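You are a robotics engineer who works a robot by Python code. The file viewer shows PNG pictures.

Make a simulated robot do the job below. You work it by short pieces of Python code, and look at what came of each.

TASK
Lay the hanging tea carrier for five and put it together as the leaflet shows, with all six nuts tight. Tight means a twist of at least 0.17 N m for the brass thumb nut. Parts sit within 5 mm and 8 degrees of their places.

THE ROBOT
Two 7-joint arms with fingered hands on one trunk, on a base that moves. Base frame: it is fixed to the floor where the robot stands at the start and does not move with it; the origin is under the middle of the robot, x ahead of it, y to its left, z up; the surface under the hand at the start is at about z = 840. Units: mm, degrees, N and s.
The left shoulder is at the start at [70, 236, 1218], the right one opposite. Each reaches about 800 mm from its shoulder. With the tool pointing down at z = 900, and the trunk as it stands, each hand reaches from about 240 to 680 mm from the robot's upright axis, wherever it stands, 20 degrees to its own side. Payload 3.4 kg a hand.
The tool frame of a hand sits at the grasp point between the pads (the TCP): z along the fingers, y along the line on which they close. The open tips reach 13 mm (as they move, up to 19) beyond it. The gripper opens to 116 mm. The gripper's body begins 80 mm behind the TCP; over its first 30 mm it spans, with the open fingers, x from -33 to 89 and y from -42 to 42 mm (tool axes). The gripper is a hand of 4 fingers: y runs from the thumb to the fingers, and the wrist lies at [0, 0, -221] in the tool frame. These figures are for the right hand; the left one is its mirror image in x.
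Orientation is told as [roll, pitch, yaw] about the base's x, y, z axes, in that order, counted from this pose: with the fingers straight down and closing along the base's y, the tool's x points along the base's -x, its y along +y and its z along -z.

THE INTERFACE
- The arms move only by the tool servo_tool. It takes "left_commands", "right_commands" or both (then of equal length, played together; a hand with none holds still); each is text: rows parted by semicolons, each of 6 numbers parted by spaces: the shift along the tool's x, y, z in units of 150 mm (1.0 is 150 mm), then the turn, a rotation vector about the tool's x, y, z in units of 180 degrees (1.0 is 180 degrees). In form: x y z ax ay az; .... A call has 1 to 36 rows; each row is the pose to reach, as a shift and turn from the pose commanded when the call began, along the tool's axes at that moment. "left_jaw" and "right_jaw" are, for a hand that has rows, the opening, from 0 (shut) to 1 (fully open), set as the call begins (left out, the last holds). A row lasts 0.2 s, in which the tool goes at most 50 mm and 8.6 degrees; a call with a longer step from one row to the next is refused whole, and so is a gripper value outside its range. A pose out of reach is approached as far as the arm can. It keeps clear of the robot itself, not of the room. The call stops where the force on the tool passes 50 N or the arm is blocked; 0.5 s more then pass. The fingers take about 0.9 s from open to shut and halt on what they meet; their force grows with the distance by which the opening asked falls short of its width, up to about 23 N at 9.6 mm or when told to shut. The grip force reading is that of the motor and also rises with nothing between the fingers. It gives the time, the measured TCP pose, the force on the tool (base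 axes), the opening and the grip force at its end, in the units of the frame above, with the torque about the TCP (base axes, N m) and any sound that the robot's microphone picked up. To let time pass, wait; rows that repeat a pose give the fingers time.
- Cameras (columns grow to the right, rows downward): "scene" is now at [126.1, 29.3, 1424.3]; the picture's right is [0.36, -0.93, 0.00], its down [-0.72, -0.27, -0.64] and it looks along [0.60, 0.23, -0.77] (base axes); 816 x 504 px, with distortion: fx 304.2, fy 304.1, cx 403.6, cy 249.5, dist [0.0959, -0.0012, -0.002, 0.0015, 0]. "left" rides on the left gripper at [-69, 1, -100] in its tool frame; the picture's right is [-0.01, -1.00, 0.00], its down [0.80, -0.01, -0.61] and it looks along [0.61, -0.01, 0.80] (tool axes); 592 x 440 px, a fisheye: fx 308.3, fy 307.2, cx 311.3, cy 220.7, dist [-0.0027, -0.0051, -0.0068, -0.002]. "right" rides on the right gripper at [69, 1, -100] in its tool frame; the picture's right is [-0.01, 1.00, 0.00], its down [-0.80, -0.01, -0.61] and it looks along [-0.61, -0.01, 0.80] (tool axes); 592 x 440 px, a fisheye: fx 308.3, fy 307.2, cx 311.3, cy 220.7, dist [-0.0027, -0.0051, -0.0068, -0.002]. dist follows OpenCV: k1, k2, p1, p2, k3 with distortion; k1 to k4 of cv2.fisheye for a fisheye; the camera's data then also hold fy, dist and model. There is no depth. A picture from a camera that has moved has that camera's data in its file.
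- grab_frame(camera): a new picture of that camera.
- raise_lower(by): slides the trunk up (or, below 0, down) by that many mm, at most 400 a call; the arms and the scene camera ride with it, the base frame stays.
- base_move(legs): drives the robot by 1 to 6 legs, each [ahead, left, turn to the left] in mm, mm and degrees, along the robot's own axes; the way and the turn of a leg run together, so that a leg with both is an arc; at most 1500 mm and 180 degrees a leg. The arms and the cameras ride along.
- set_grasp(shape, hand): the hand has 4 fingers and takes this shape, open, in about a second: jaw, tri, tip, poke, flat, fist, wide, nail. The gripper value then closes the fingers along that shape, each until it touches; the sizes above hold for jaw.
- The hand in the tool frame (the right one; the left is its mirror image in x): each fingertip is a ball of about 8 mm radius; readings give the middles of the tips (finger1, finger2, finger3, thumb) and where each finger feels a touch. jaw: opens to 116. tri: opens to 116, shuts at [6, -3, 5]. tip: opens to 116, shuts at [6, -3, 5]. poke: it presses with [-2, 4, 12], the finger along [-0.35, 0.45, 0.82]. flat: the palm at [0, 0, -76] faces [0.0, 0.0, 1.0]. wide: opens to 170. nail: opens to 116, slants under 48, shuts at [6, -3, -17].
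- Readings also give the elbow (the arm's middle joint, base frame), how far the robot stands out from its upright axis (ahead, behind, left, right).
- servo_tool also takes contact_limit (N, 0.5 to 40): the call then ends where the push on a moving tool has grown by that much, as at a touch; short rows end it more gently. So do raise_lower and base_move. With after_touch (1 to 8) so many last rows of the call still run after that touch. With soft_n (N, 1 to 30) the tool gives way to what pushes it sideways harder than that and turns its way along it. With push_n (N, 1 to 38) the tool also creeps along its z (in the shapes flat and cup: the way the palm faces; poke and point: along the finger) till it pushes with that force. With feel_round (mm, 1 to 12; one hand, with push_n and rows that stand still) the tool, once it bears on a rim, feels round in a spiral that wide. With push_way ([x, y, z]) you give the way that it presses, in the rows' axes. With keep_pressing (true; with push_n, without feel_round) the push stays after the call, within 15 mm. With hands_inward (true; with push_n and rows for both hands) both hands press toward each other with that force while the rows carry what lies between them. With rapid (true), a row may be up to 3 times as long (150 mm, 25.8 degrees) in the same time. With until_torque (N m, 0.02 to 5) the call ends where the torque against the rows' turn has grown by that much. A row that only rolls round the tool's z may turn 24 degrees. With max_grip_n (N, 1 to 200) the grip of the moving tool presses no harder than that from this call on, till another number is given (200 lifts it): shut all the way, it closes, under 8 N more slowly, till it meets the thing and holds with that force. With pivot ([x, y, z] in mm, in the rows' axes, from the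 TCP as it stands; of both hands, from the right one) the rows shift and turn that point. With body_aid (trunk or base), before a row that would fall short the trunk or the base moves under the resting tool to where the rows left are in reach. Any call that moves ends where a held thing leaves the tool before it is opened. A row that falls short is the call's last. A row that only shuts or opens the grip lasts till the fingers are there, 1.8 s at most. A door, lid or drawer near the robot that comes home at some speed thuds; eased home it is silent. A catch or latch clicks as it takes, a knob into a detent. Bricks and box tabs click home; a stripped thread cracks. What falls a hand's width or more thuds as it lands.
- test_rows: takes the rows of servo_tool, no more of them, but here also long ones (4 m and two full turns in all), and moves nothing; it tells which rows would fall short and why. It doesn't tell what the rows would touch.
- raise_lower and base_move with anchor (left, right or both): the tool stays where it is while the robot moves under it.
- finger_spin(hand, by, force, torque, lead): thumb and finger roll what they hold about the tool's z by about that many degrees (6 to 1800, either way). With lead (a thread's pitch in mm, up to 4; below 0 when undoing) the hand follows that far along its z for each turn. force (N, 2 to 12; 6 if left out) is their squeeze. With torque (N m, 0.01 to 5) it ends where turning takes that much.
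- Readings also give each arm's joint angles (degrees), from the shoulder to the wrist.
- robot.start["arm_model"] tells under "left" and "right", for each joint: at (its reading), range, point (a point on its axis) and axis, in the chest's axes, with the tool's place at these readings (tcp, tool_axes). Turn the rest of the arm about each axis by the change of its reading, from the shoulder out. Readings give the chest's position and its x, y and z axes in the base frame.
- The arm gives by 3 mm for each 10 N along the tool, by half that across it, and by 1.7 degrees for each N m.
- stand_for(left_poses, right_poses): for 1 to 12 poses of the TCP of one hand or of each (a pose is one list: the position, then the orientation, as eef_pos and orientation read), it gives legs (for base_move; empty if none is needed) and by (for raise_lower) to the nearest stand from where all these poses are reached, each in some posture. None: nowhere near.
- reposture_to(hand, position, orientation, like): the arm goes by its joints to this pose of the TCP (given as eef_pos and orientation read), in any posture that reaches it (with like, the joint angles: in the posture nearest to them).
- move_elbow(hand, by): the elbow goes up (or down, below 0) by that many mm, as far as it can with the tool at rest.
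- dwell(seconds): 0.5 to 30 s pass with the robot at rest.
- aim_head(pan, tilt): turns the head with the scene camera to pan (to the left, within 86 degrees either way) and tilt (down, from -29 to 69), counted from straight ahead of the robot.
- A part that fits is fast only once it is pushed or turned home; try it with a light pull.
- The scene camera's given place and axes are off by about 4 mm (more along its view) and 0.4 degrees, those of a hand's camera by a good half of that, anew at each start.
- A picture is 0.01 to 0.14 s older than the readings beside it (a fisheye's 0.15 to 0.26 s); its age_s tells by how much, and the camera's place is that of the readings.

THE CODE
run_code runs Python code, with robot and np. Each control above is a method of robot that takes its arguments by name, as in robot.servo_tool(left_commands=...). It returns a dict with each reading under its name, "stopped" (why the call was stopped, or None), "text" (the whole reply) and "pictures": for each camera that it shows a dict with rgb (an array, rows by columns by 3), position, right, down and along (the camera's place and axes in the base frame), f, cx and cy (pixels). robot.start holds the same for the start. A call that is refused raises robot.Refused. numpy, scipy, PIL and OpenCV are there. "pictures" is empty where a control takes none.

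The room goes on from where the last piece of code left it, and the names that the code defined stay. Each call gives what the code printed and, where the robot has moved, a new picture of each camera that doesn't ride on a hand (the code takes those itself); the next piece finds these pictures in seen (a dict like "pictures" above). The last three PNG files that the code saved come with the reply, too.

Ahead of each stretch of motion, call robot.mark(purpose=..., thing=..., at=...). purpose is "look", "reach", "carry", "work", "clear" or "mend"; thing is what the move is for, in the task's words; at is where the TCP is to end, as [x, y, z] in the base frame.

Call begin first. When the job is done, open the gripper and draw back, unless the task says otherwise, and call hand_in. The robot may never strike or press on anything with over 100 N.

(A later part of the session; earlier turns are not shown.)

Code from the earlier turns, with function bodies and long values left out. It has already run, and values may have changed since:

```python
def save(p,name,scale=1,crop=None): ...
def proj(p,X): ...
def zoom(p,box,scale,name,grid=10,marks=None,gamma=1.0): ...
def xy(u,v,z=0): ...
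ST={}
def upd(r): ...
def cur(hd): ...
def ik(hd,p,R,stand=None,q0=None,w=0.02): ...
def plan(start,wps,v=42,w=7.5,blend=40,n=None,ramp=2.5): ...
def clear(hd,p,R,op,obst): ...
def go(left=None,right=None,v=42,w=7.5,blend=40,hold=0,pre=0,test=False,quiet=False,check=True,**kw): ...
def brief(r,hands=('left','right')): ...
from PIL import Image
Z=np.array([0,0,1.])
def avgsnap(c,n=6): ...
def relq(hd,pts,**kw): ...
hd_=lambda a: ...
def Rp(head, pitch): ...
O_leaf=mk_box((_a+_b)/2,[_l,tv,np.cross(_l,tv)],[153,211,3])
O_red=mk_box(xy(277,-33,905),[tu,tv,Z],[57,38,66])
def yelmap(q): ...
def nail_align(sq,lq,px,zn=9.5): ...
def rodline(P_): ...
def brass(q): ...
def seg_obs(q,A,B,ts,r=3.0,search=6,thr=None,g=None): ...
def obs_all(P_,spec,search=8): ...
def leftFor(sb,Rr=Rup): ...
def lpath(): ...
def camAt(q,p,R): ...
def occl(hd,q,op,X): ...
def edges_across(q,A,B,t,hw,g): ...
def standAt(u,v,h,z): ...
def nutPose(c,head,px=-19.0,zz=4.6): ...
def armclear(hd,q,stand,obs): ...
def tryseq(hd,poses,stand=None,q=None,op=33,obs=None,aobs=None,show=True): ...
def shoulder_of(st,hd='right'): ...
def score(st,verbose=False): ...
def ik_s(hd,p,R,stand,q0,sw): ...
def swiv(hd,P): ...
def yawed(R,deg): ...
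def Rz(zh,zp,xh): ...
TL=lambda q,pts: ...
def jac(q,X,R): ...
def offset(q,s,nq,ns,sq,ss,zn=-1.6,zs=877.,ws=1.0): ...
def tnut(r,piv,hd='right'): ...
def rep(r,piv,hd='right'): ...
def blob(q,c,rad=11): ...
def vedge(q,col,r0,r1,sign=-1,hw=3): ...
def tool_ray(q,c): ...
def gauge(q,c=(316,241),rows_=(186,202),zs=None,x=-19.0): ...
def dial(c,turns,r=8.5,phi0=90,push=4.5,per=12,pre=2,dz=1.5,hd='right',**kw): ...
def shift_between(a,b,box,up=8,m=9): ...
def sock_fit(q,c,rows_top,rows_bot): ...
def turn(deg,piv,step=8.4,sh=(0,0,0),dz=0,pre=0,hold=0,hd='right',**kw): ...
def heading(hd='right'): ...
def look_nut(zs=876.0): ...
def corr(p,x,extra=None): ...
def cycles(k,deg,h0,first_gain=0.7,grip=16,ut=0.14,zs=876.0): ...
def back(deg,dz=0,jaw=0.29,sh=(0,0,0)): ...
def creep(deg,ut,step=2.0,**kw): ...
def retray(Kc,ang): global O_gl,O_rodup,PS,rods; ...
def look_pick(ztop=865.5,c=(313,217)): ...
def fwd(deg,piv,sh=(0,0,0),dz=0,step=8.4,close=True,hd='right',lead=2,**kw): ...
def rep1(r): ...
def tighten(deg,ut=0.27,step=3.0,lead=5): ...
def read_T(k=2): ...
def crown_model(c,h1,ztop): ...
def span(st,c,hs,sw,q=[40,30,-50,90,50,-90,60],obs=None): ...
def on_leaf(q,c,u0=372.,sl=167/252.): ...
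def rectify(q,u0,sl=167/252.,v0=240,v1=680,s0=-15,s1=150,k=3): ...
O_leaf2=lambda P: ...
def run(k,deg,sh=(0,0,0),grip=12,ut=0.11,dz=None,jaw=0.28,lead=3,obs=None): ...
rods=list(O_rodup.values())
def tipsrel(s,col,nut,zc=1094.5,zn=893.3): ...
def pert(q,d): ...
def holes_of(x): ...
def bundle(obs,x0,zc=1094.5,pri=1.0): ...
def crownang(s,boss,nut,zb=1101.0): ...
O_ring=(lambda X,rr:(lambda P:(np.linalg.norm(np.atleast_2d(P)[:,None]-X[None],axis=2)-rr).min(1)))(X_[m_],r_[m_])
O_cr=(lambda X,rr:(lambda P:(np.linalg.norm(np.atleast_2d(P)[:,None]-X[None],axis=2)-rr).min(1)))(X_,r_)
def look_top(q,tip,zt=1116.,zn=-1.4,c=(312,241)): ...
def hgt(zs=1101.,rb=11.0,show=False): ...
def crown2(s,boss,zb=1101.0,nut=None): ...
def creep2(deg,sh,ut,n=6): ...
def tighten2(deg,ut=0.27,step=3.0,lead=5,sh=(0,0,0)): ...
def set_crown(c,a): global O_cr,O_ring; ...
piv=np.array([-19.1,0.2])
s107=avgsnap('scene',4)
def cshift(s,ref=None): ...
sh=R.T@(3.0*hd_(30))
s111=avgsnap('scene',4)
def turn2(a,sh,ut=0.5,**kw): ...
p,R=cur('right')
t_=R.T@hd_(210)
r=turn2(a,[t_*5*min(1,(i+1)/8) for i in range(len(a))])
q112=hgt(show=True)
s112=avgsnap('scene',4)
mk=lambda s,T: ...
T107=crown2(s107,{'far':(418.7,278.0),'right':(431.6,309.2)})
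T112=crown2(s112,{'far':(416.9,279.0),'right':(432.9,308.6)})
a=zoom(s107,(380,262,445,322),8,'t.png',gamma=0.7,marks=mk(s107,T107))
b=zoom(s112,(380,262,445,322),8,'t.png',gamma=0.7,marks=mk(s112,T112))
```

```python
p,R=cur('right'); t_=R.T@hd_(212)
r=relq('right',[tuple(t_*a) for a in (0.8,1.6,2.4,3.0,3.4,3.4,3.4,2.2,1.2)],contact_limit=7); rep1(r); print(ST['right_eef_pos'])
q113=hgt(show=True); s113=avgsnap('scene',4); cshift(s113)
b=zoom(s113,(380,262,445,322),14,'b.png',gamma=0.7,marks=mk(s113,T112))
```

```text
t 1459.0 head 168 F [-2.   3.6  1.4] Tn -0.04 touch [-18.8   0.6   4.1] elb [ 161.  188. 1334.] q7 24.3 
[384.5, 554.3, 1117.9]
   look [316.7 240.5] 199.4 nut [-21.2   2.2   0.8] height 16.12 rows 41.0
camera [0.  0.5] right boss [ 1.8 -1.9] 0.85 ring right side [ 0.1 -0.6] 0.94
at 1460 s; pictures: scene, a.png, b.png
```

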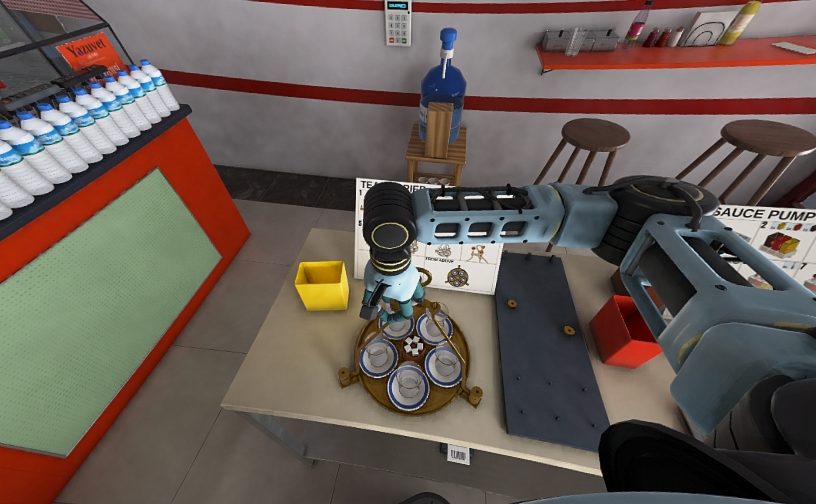

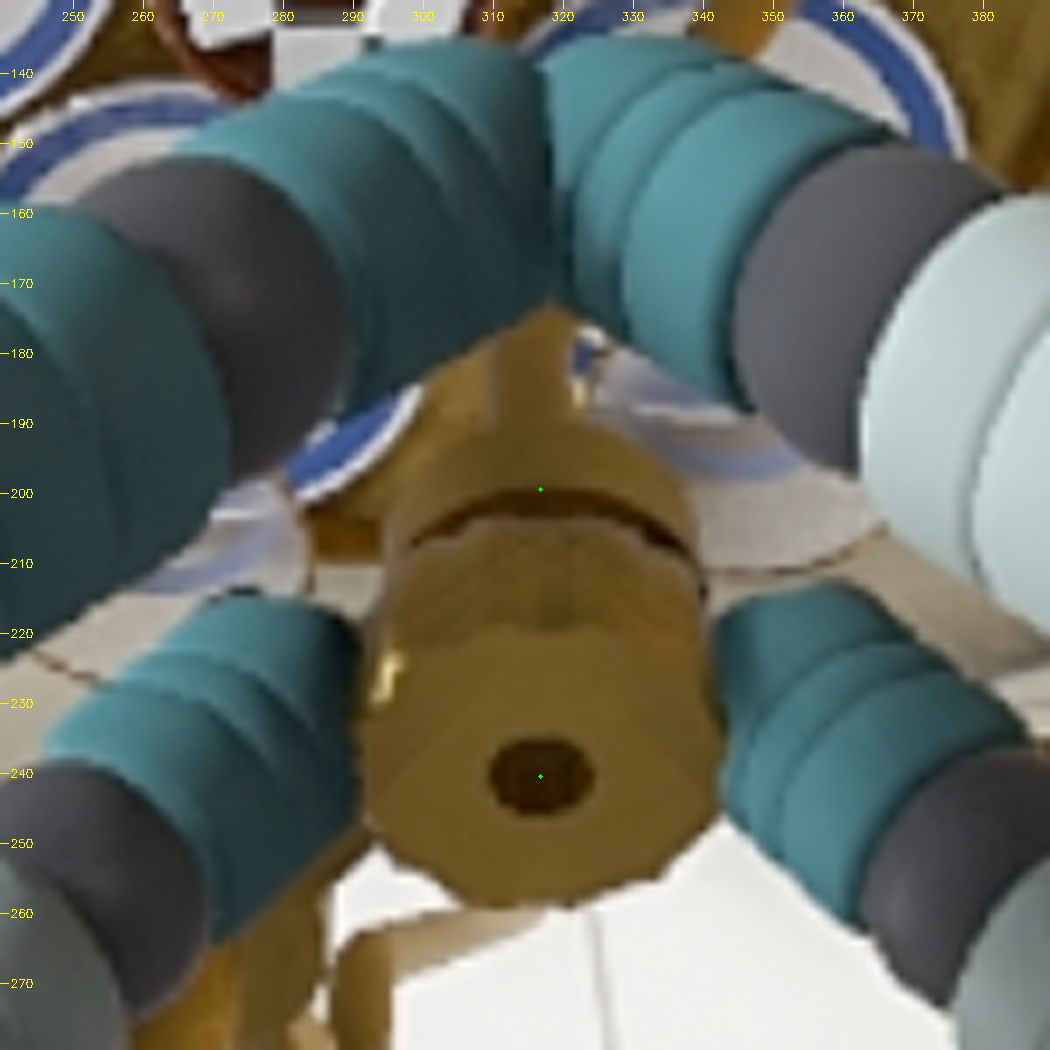

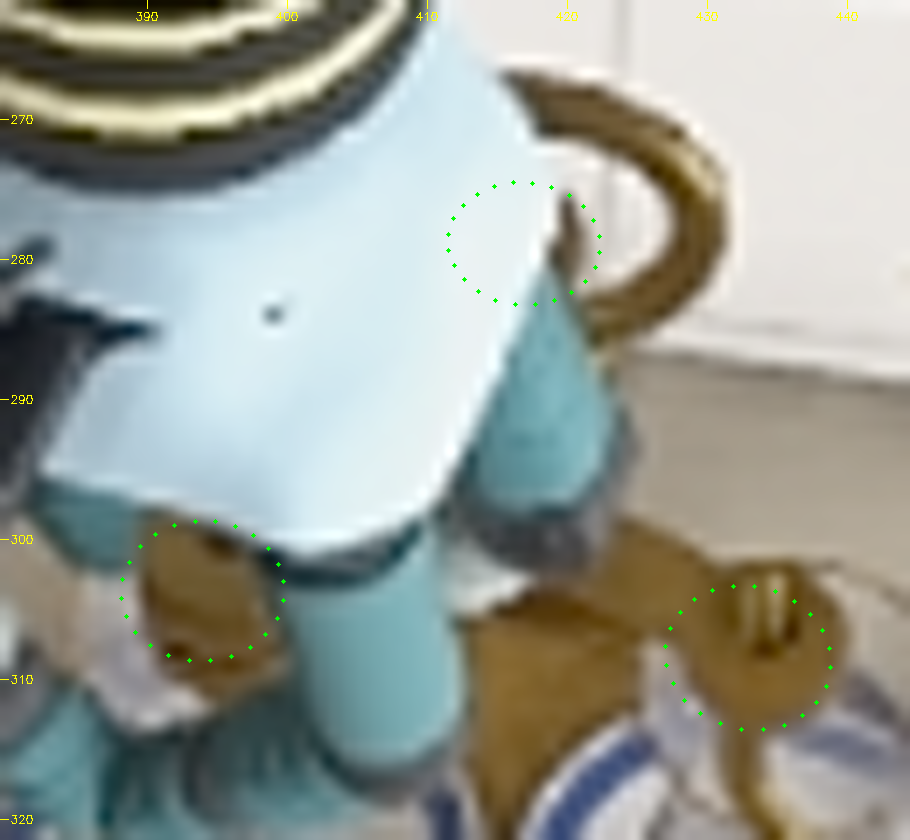

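```python
robot.mark(purpose='work',thing='left top nut (tighten)',at=[float(x) for x in ST['right_eef_pos']])
p,R=cur('right'); t_=R.T@hd_(32)
r=fwd(76,piv,sh=tuple(1.5*t_),close=False,until_torque=0.3); rep1(r)
q114=hgt(show=True); s114=avgsnap('scene',4); cshift(s114)
b=zoom(s114,(380,262,445,322),14,'b.png',gamma=0.7,marks=mk(s114,T112))
```

```text
t 1463.3 head 92 F [-1.6 -2.3  0.7] Tn 0.21 touch [-18.2   0.5   3.8] elb [ 159.  203. 1325.] q7 96.2 
   look [315.7 239.8] 196.6 nut [-19.7   1.7  -0.4] height 17.43 rows 43.1
camera [-0.1  0. ] right boss [ 1.4 -2.9] 0.81 ring right side [-0.6 -1.9] 0.94
at 1465 s; pictures: scene, a.png, b.png
```

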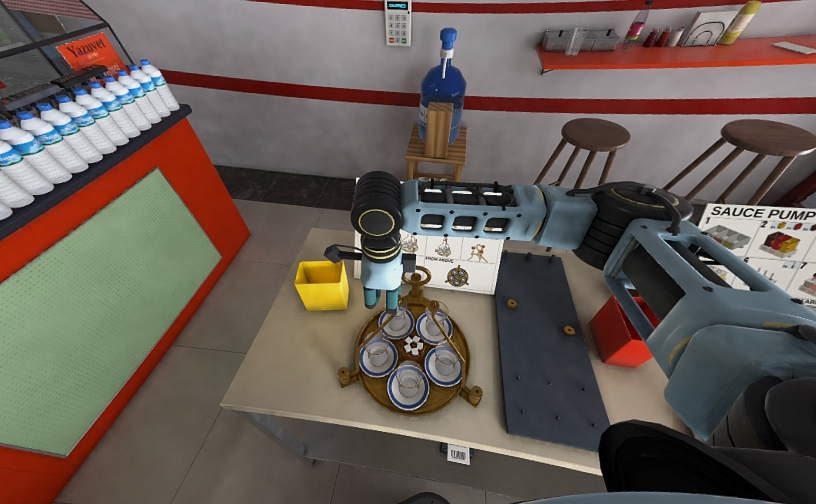

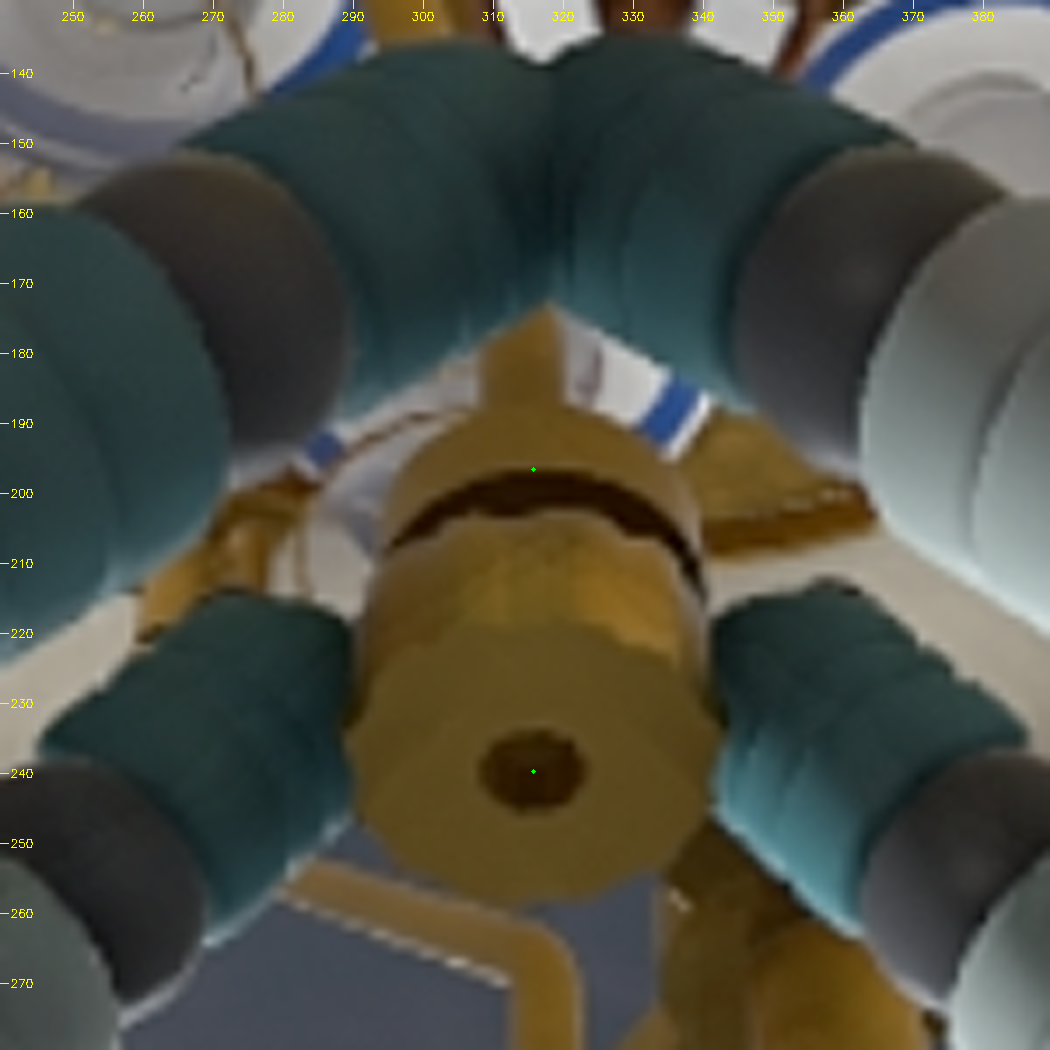

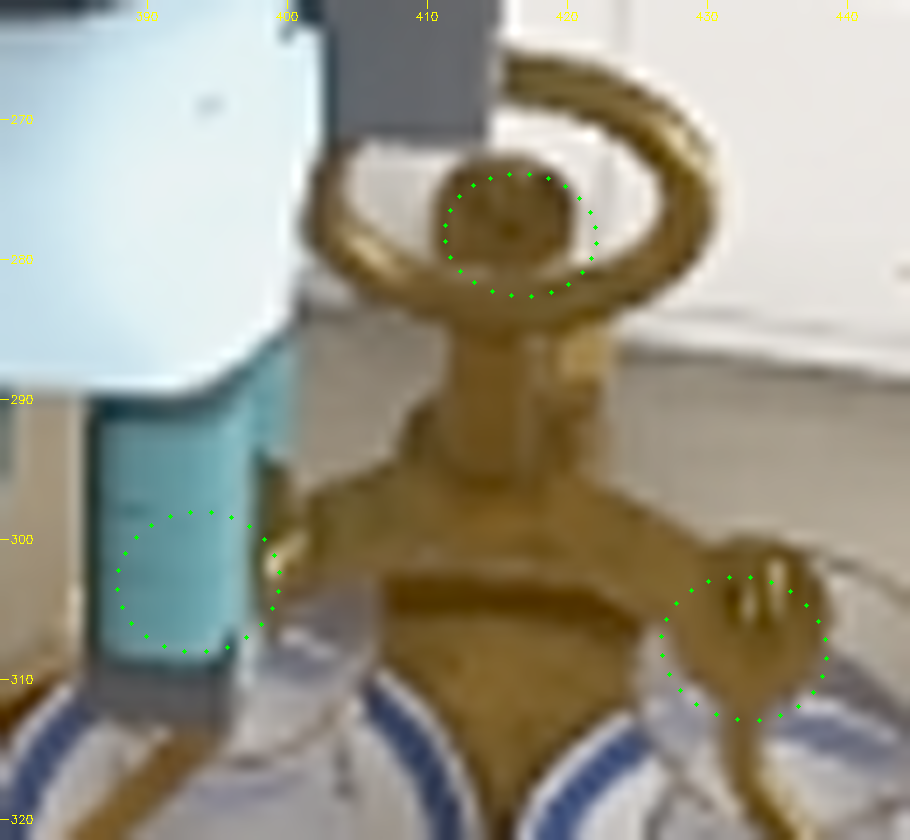

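```python
crown2(s114,{'far':(415.1,276.6),'right':(432.9,305.3)})
r=back(62,jaw=0.275,sh=(-0.5,-1.0,0.3)); q115=hgt()
r=tighten2(55,ut=0.29); read_T(1)
q115=hgt(show=True); s115=avgsnap('scene',4); cshift(s115)
b=zoom(s115,(380,262,445,322),14,'b.png',gamma=0.7,marks=mk(s115,T112))
```

```text
nuts {'left': array([342.5, 371.5]), 'right': array([476.5, 390.5])} tray [170.7 459.6] angle 0.78 crown centre 172.4 461.0 crown angle to tray 2.7 scale 1.007
   look [319.7 241.4] 199.6 nut [-20.6   3.4  -0.5] height 16.38 rows 41.8
t 1476.6 head 99 F [ 1.5 -2.8  1.3] Tn 0.34 touch [-18.8   2.    4.4] elb [ 159.  203. 1328.] q7 89.2 
torque [0.343, 0.323]
   look [318.2 239.4] 196.6 nut [-19.7   2.8  -0.2] height 17.18 rows 42.7
camera [0.  0.1] right boss [ 1.4 -1.5] 0.86 ring right side [ 0.1 -0.7] 0.94
at 1477 s; pictures: scene, a.png, b.png
```

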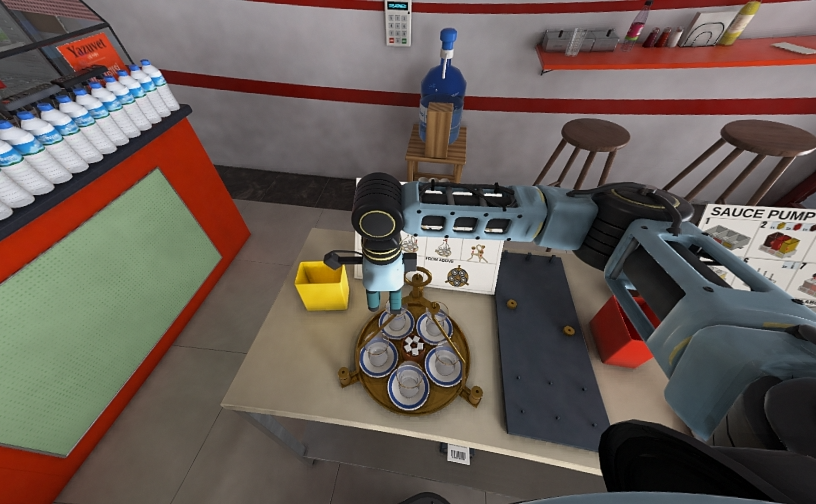

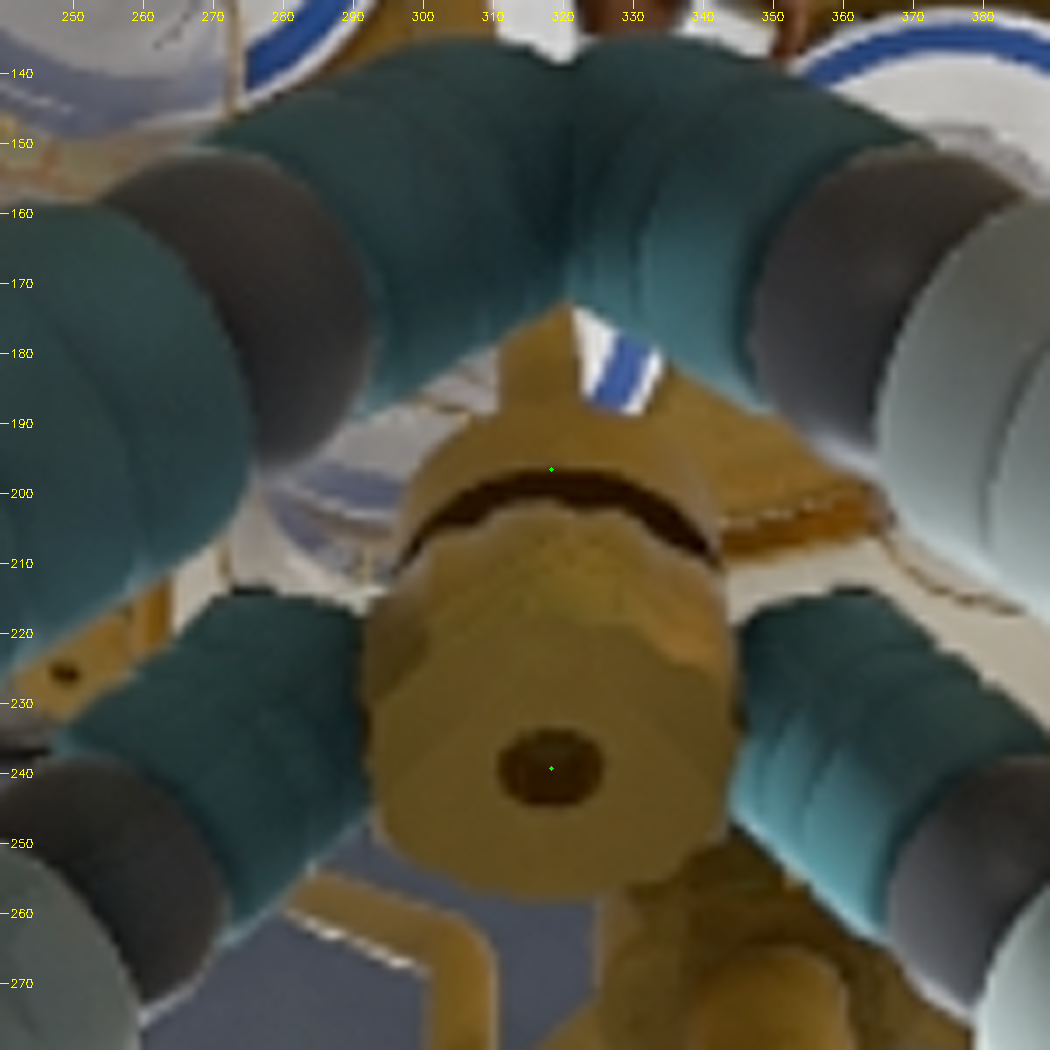

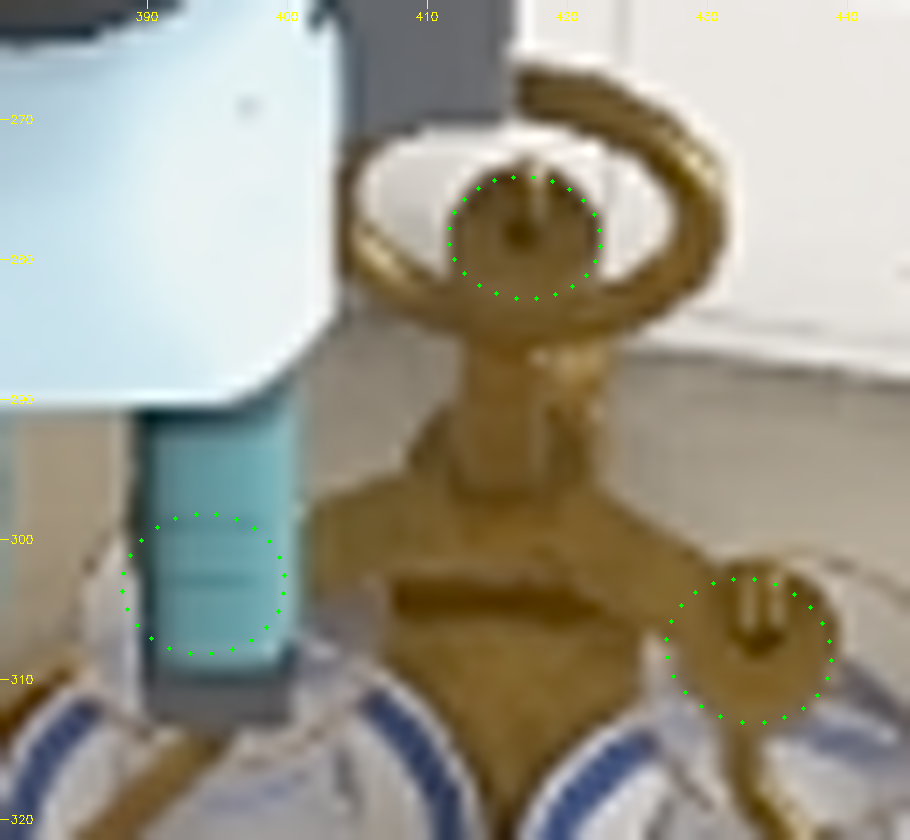

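```python
TOP=crown2(s115,{'far':(416.6,278.0),'right':(433.2,306.8)})
set_crown((170.2,459.7),0.8)
NF=np.array(xy(344.5,203,880))
p,R=cur('right')
wpsF=[(p+95*Z+3*hd_(110),Rp(118,0)),(np.array(xy(200,370,1215)),Rp(175,0)),(np.array(xy(315,200,1040)),Rp(245,0)),nutPose(NF+60*Z,262),nutPose(NF,262)]
pl=plan((p,R),wpsF,v=45,w=8.2,blend=30); print(len(pl))
q=tryseq('right',pl,op=33,obs=[O_ring]+rods+[O_red,O_leaf2],aobs=[O_cr]+rods+[O_red,O_leaf2])
print('strokes right')
for h in (275,270,240,210,182,178):
    q=tryseq('right',[nutPose(TOP['right']+1113*Z,h)],q=q,op=32,obs=[O_ring,O_leaf2],aobs=[O_ring])
```

```text
nuts {'left': array([342.6, 371.5]), 'right': array([476.5, 390.5])} tray [170.8 460. ] angle 0.77 crown centre 170.2 459.9 crown angle to tray 1.0 scale 0.991
25
[ 142.  509. 1126.] [ 74  36 -80 108  78 -95  88] 0.0 hand [7, 38, 11, 62, 505, 312] arm [112, 188, 181, 176, 354, 378] elb [ 159.  206. 1329.]
[ 142.  510. 1149.] [ 76  36 -78 108  81 -97  84] 0.0 hand [5, 48, 23, 65, 511, 324] arm [132, 207, 202, 195, 363, 381] elb [ 161.  208. 1339.]
[ 142.  511. 1188.] [  80   35  -75  108   85 -101   77] 0.0 hand [13, 75, 58, 85, 524, 343] arm [164, 238, 236, 223, 379, 388] elb [ 164.  212. 1355.]
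[ 146.  499. 1210.] [  82   37  -73  109   87 -103   68] 0.0 hand [22, 88, 79, 92, 519, 350] arm [183, 256, 257, 241, 383, 392] elb [ 165.  203. 1364.]
[ 152.  485. 1213.] [  82   40  -73  111   88 -103   59] 0.0 hand [21, 86, 83, 87, 506, 346] arm [189, 262, 263, 247, 379, 394] elb [ 163.  188. 1366.]
[ 160.  466. 1214.] [  81   44  -72  113   89 -103   49] 0.0 hand [21, 83, 83, 82, 487, 340] arm [193, 265, 268, 251, 371, 396] elb [ 161.  169. 1366.]
[ 168.  446. 1214.] [  81   49  -71  114   89 -103   39] 0.0 hand [16, 82, 85, 82, 468, 334] arm [198, 269, 273, 256, 366, 400] elb [ 156.  149. 1367.]
[ 177.  427. 1214.] [  80   53  -71  116   90 -103   28] 0.0 hand [13, 84, 91, 81, 451, 329] arm [203, 273, 278, 261, 362, 406] elb [ 151.  131. 1368.]
[ 185.  407. 1214.] [  80   57  -70  117   90 -103   18] 0.0 hand [19, 90, 101, 85, 435, 323] arm [208, 277, 284, 266, 359, 412] elb [ 144.  113. 1370.]
[ 193.  388. 1214.] [  79   61  -70  118   91 -102    7] 0.0 hand [30, 97, 113, 84, 419, 318] arm [212, 280, 290, 271, 358, 420] elb [ 136.   95. 1371.]
[ 203.  368. 1208.] [  78   65  -70  118   90 -101   -5] 0.0 hand [45, 102, 125, 84, 400, 309] arm [213, 279, 293, 271, 357, 408] elb [ 127.   78. 1371.]
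[ 214.  350. 1194.] [ 77  68 -70 118  89 -99 -17] 0.0 hand [57, 105, 136, 83, 379, 293] arm [208, 271, 289, 264, 356, 392] elb [ 117.   64. 1370.]
[ 227.  331. 1174.] [ 75  71 -72 116  87 -95 -29] 0.0 hand [67, 110, 148, 88, 349, 269] arm [202, 261, 284, 253, 355, 370] elb [ 108.   51. 1369.]
[ 239.  312. 1155.] [ 72  74 -73 115  86 -92 -41] 0.0 hand [82, 117, 158, 100, 321, 246] arm [199, 254, 281, 245, 355, 349] elb [ 100.   41. 1368.]
[ 252.  293. 1135.] [ 71  76 -74 112  85 -89 -53] 0.0 hand [103, 124, 174, 110, 294, 223] arm [199, 249, 282, 240, 356, 328] elb [  93.   33. 1367.]
[ 265.  274. 1116.] [ 69  78 -76 109  84 -85 -65] 0.0 hand [124, 137, 190, 127, 267, 200] arm [202, 248, 284, 238, 356, 307] elb [  87.   28. 1366.]
[ 278.  255. 1096.] [ 67  79 -77 106  83 -82 -77] 0.0 hand [147, 154, 206, 144, 241, 178] arm [209, 249, 290, 240, 350, 286] elb [  84.   24. 1364.]
[ 291.  236. 1077.] [ 65  79 -78 101  83 -79 -89] 0.0 hand [171, 173, 225, 160, 216, 157] arm [219, 254, 298, 244, 336, 265] elb [  82.   23. 1362.]
[ 304.  217. 1057.] [  64   79  -79   97   83  -75 -101] 0.0 hand [198, 195, 247, 181, 192, 136] arm [231, 261, 308, 251, 320, 244] elb [  82.   23. 1359.]
[ 313.  204. 1039.] [  62   78  -80   92   83  -73 -112] 0.0 hand [219, 213, 264, 197, 175, 119] arm [239, 266, 315, 255, 304, 226] elb [  84.   26. 1354.]
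[ 326.  193. 1000.] [  59   74  -82   84   83  -68 -123] 0.0 hand [242, 223, 286, 206, 156, 88] arm [245, 264, 316, 254, 268, 194] elb [  92.   38. 1340.]
[337. 187. 960.] [  56   68  -83   75   84  -63 -134] 0.0 hand [249, 231, 306, 214, 128, 59] arm [251, 263, 318, 254, 232, 164] elb [ 101.   55. 1322.]
[342. 184. 919.] [  53   63  -84   66   86  -58 -141] 0.0 hand [254, 230, 313, 218, 102, 34] arm [251, 259, 315, 249, 201, 139] elb [ 108.   74. 1301.]
[342. 184. 893.] [  51   59  -84   60   87  -56 -143] 0.0 hand [257, 228, 311, 218, 92, 21] arm [245, 257, 311, 243, 184, 125] elb [ 110.   88. 1287.]
[342. 184. 885.] [  50   57  -84   57   87  -55 -144] 0.0 hand [258, 228, 311, 218, 90, 16] arm [243, 255, 309, 241, 179, 121] elb [ 110.   93. 1282.]
strokes right
[ 152.  403. 1118.] [ 70  59 -79 124  79 -91 -93] 0.0 hand [4, 301] arm [115] elb [ 134.   99. 1340.]
[ 150.  403. 1118.] [ 70  59 -79 124  79 -91 -88] 0.0 hand [6, 304] arm [115] elb [ 134.   99. 1340.]
[ 141.  406. 1118.] [ 69  59 -77 126  78 -92 -56] 0.0 hand [10, 307] arm [116] elb [ 134.  101. 1336.]
[ 134.  413. 1118.] [ 68  57 -76 126  77 -93 -24] 0.0 hand [11, 314] arm [116] elb [ 136.  108. 1330.]
[ 131.  422. 1118.] [ 66  55 -75 125  76 -94   5] 0.0 hand [5, 324] arm [114] elb [ 138.  117. 1324.]
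[ 131.  423. 1118.] [ 66  54 -75 125  76 -94   9] 0.0 hand [3, 324] arm [114] elb [ 138.  119. 1323.]
at 1477 s; pictures: none, as the robot has not moved
```

```python
for h in (262,240,225,210,195,180):
    p_,R_=nutPose(np.array(xy(344.5,203,860)),h); q_,e=ik('right',p_,R_,None,[50,57,-84,57,87,-55,-144+262-h]); print(h,np.round(clear('right',p_,R_,33,[O_leaf2,O_leaf,O_red])),np.round(q_),round(e,1),armclear('right',q_,None,[O_red,O_leaf2]+rods)[0])
zoom(s115,(480,240,600,350),8,'a.png',gamma=0.8)
```

```text
262 [ 6. 39. 88.] [  48.   54.  -84.   51.   88.  -53. -147.] 0.0 [168, 110, 250, 304, 235]
240 [  9.  48. 100.] [  48.   55.  -84.   55.   87.  -53. -122.] 0.0 [169, 116, 246, 302, 233]
225 [ 12.  42. 115.] [  48.   56.  -85.   57.   86.  -52. -106.] 0.0 [172, 119, 242, 299, 230]
210 [ 17.  36. 126.] [ 48.  56. -85.  58.  86. -52. -89.] 0.0 [175, 122, 238, 295, 226]
195 [ 22.  30. 131.] [ 48.  56. -85.  59.  85. -52. -73.] 0.0 [179, 124, 233, 290, 222]
180 [ 27.  25. 139.] [ 48.  56. -85.  59.  85. -52. -57.] 0.0 [183, 124, 228, 286, 218]
at 1477 s; pictures: a.png
```

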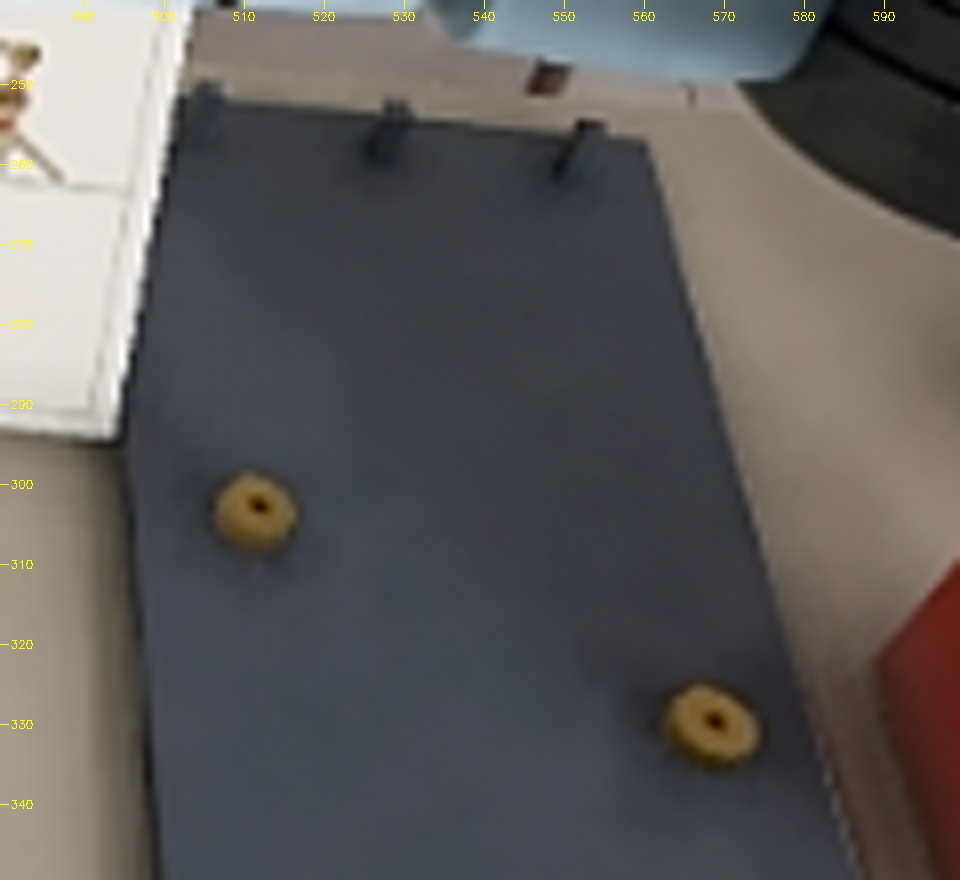

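```python
p,R=cur('right')
wpsF=[(p+100*Z+5*hd_(120),Rp(120,0)),(np.array(xy(200,370,1220)),Rp(165,0)),(np.array(xy(310,200,1040)),Rp(218,0)),nutPose(NF+60*Z,230),nutPose(NF,230)]
pl=plan((p,R),wpsF,v=45,w=8.2,blend=30); print([int(clear('right',a,b,33,[O_ring])[0]) for a,b in pl])
robot.mark(purpose='reach',thing='second top nut on the board',at=[float(x) for x in nutPose(NF,230)[0]])
r=go(right=wpsF,v=45,w=8.2,blend=30,pre=2,right_jaw=0.29)
q116,n_=look_pick(865.3,c=(313,210))
s116=avgsnap('scene',4); zoom(s116,(380,262,445,322),14,'a.png',gamma=0.7,marks=mk(s116,TOP))
```

```text
[7, 5, 14, 27, 25, 25, 18, 24, 39, 55, 69, 87, 114, 148, 185, 212, 236, 241, 245, 248, 249]
right pos [630.4, 282.0, 883.6] rpy [-0.2, -0.6, 57.6] F [0.7, 0.5, 0.4] T [0.01, 0.04, 0.02] w 34.4 gf 0.1 q [48, 60, -83, 63, 84, -54, -107]
  t 1483.5 chest z 1390.1 []
[316.1 211.2] nut [-18.    2.1  18.5] [341.9 204.4 865.3]
at 1484 s; pictures: scene, b.png, a.png
```

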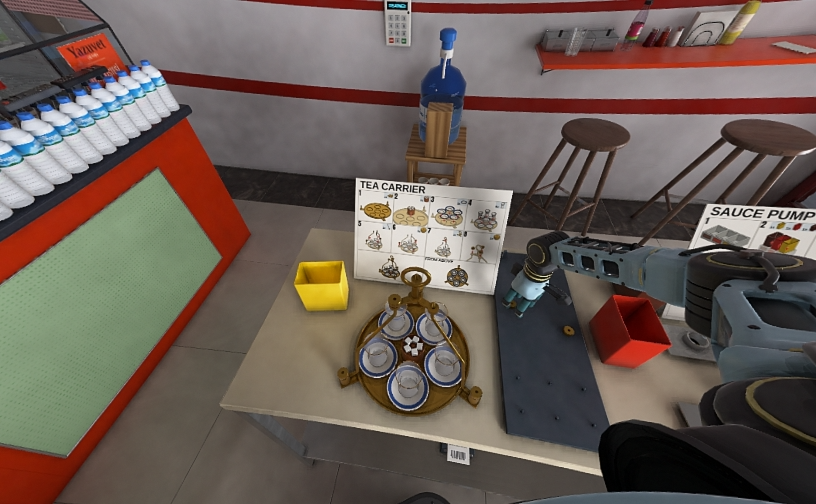

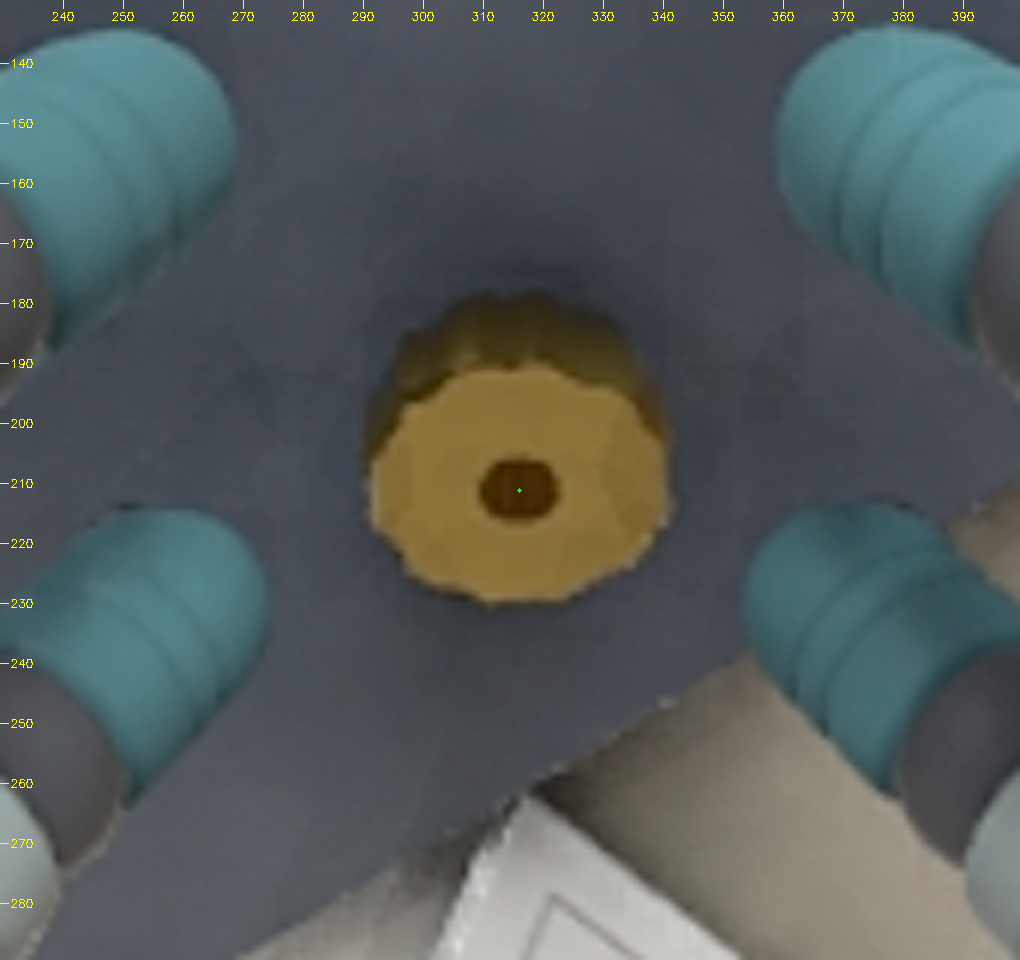

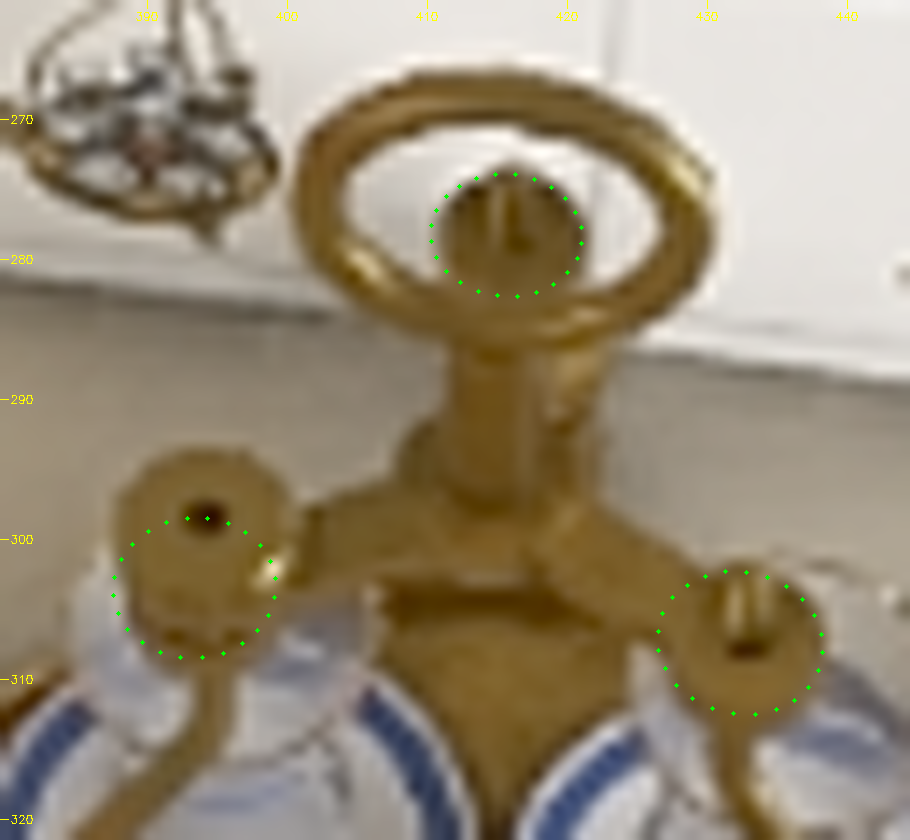

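```python
dx,dy=n_[0]+19.1,n_[1]-1.0; dz=n_[2]+0.5
r=relq('right',[(dx*a,dy*a,dz*b) for a,b in((0.6,0.2),(1,0.45),(1,0.7),(1,0.9),(1,1))],contact_limit=3); brief(r,('right',))
q117,n_=look_pick(865.3,c=(314,240))
```

```text
right pos [629.5, 281.1, 866.4] rpy [-0.1, -0.6, 57.6] F [0.4, 0.0, -0.2] T [-0.02, 0.01, 0.04] w 34.4 gf 0.1 q [46, 57, -83, 59, 85, -52, -109]
  t 1484.9 chest z 1390.1 []
[312.2 234.4] nut [-18.1   0.2   1.3] [342.3 202.3 865.3]
at 1485 s; pictures: scene, b.png
```

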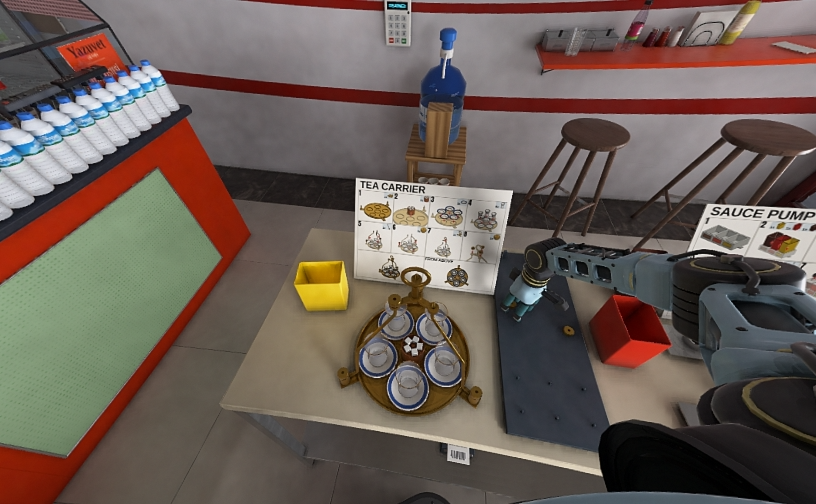

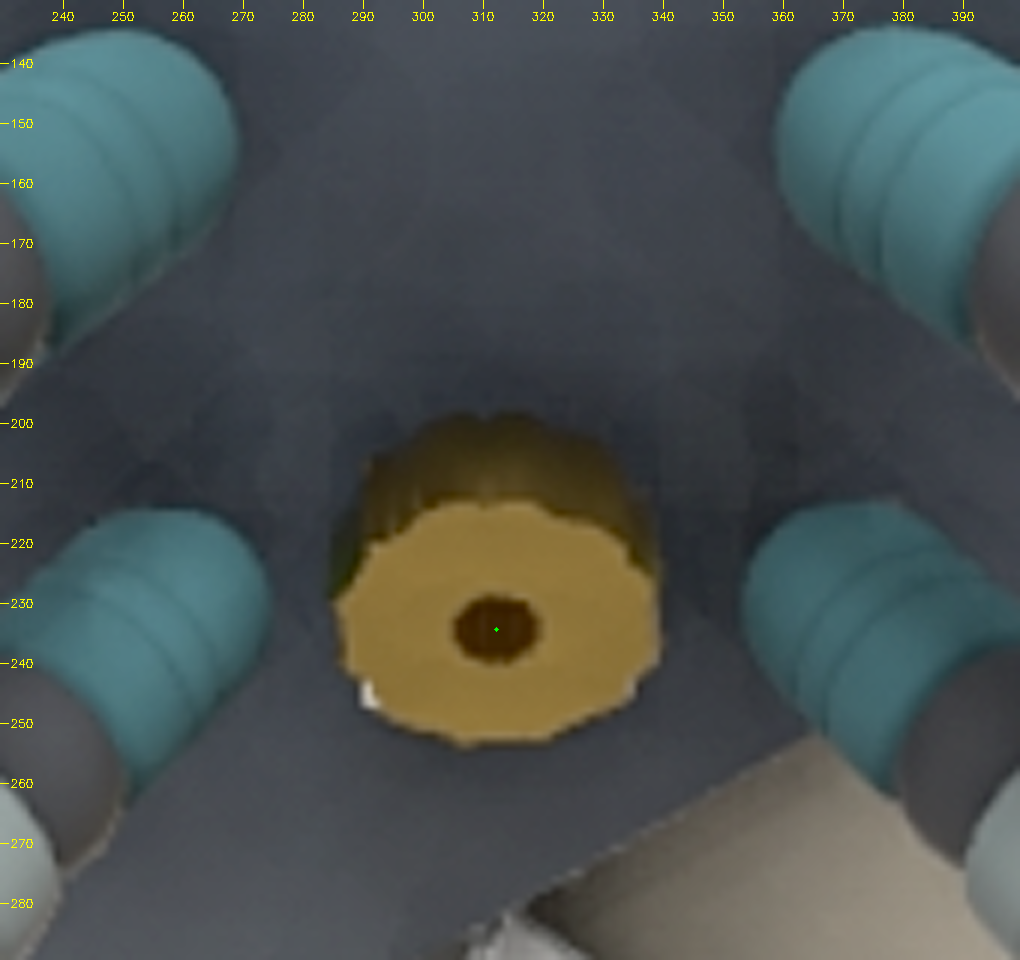

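```python
r=relq('right',[(1.1,-0.6,1.8)]*8,right_jaw=0,max_grip_n=8); brief(r,('right',))
q118,n_=look_pick(865.3,c=(314,240))
p,R=cur('right')
wps2=[(p+70*Z,R),nutPose(xy(260,270,1080),245),nutPose(xy(165,380,1175),262),nutPose(TOP['right']+1160*Z+4*hd_(240),266),nutPose(TOP['right']+1144*Z,266)]
pl=plan((p,R),wps2,v=40,w=8); print(len(pl))
q=tryseq('right',pl[2:],op=25,obs=[O_cr]+rods+[O_leaf],aobs=[O_cr]+rods+[O_red])
```

```text
right pos [628.8, 279.0, 864.0] rpy [-0.1, -0.6, 57.6] F [0.3, 0.3, 0.5] T [-0.04, -0.02, 0.0] w 3.3 gf 8.3 q [46, 57, -82, 58, 85, -52, -110]
  t 1487.2 chest z 1390.1 ['right_touch: [-, [-19.0, 12.9, 3.9], [-20.5, -11.9, 3.9], -]']
[314.8 242.8] nut [-20.9   1.3  -1.1] [342.3 203.2 865.3]
15
[326. 190. 931.] [  51   67  -81   74   82  -59 -103] 0.0 hand [240, 212, 302, 207, 70] arm [242, 251, 304, 240, 212] elb [  99.   56. 1309.]
[314. 200. 965.] [  53   72  -80   84   81  -63 -101] 0.0 hand [221, 203, 280, 194, 87] arm [228, 244, 296, 232, 244] elb [  92.   41. 1326.]
[298. 214. 996.] [ 55  75 -79  93  80 -67 -99] 0.0 hand [195, 193, 255, 175, 111] arm [213, 235, 285, 222, 275] elb [  86.   30. 1339.]
[ 282.  227. 1027.] [ 57  78 -78 100  80 -71 -98] 0.0 hand [167, 183, 231, 159, 139] arm [202, 232, 277, 217, 301] elb [  80.   21. 1350.]
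[ 266.  241. 1058.] [ 60  80 -76 107  80 -76 -97] 0.0 hand [145, 166, 211, 142, 169] arm [195, 233, 274, 218, 326] elb [  76.   16. 1358.]
[ 248.  259. 1086.] [ 62  81 -75 113  81 -80 -96] 0.0 hand [124, 152, 191, 122, 199] arm [189, 234, 270, 218, 346] elb [  75.   14. 1364.]
[ 229.  281. 1109.] [ 64  80 -73 118  82 -84 -94] 0.0 hand [105, 138, 171, 101, 229] arm [181, 234, 263, 217, 358] elb [  79.   18. 1365.]
[ 209.  305. 1130.] [ 66  78 -72 122  83 -88 -91] 0.0 hand [84, 123, 151, 84, 258] arm [176, 235, 258, 219, 355] elb [  87.   26. 1364.]
[ 189.  329. 1151.] [ 69  74 -71 125  85 -92 -89] 0.0 hand [68, 110, 134, 65, 286] arm [177, 242, 258, 225, 351] elb [  98.   38. 1362.]
[ 169.  354. 1170.] [ 71  69 -70 127  86 -96 -87] 0.0 hand [51, 96, 114, 54, 314] arm [181, 250, 260, 234, 347] elb [ 112.   56. 1360.]
[ 152.  386. 1170.] [ 72  62 -71 127  86 -98 -84] 0.0 hand [21, 74, 86, 42, 329] arm [170, 243, 246, 228, 340] elb [ 129.   85. 1353.]
[ 148.  402. 1156.] [ 71  59 -72 126  83 -97 -83] 0.0 hand [5, 58, 67, 26, 326] arm [153, 227, 227, 213, 334] elb [ 136.   99. 1345.]
[ 149.  403. 1149.] [ 71  59 -73 125  82 -96 -83] 0.0 hand [4, 53, 62, 20, 321] arm [145, 219, 220, 205, 332] elb [ 136.  100. 1343.]
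at 1487 s; pictures: scene, b.png
```

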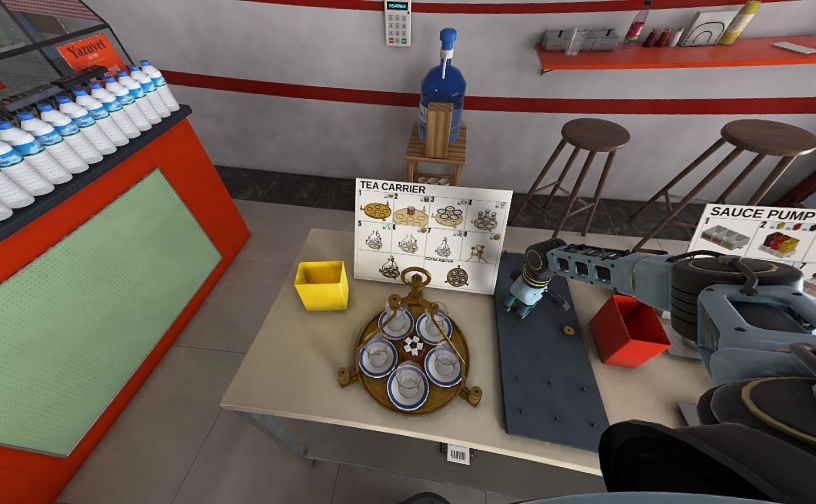

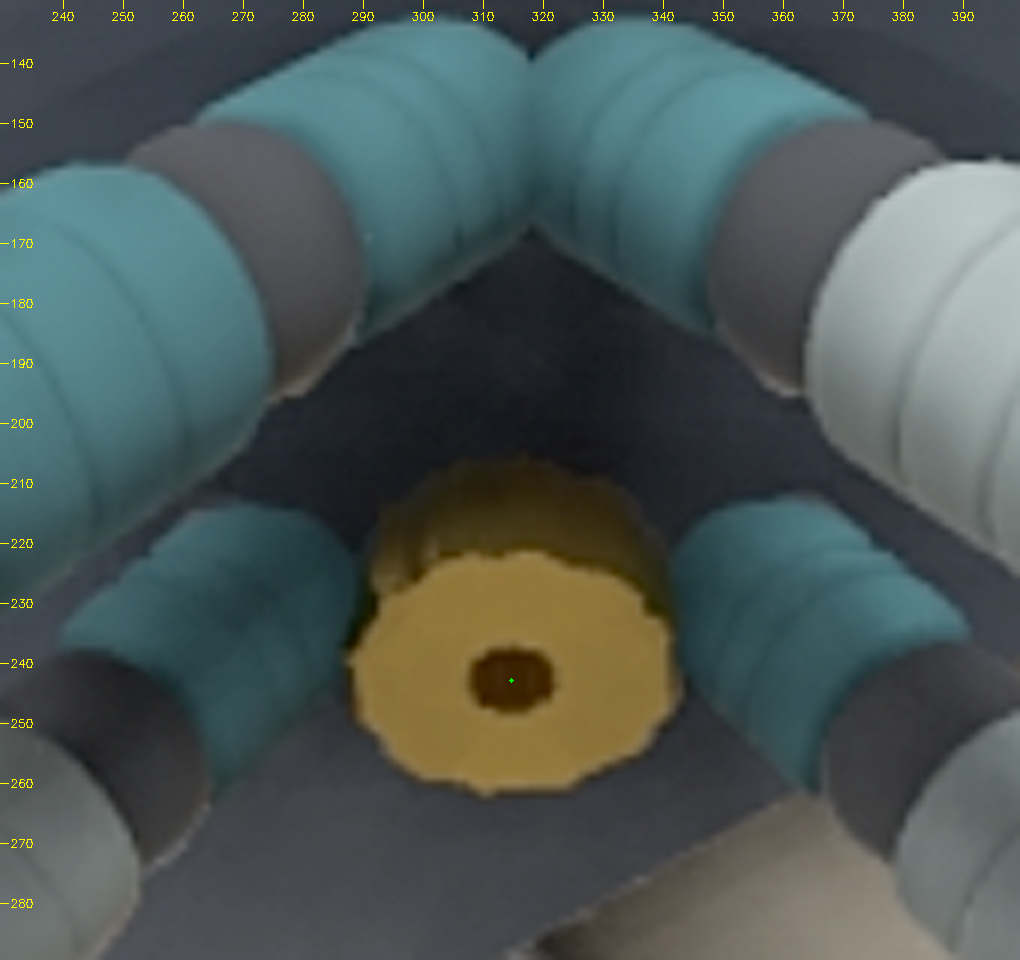

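```python
p,R=cur('right')
wps2=[(p+70*Z,R),nutPose(xy(250,265,1080),240,px=-20.3),nutPose(xy(150,375,1165),248,px=-20.3),nutPose(TOP['right']+1152*Z+6*hd_(240),250,px=-20.3),nutPose(TOP['right']+1143*Z,250,px=-20.3)]
pl=plan((p,R),wps2,v=40,w=8); print([int(clear('right',a,b,25,[O_cr])[0]) for a,b in pl])
robot.mark(purpose='carry',thing='second top nut onto the right rod top',at=[float(x) for x in nutPose(TOP['right']+1116*Z,250)[0]])
r=go(right=wps2,v=40,w=8)
q119=avgsnap('right',4); s119=avgsnap('scene',4)
zoom(q119,(240,130,390,280),7,'a.png',gamma=0.8)
zoom(q119,(290,165,340,215),18,'b.png',gamma=0.7)
zoom(s119,(400,255,470,325),12,'c.png',gamma=0.8)
```

```text
[239, 240, 240, 221, 195, 168, 146, 125, 105, 86, 69, 59, 34, 15, 12]
right pos [628.7, 279.4, 864.1] rpy [-0.1, -0.6, 57.6] F [-0.3, -0.6, 0.4] T [-0.03, 0.0, -0.03] w 4.2 gf 7.7 q [46, 57, -82, 59, 85, -52, -110]
  t 1487.8 chest z 1390.1 ['right_touch: [-, [-19.2, 13.5, 3.3], [-19.4, -12.7, 3.5], -]', 'stopped in row 1 (right hand): the held thing left the tool; the commanded pose is now the measured one']
at 1488 s; pictures: scene, a.png, b.png, c.png
```

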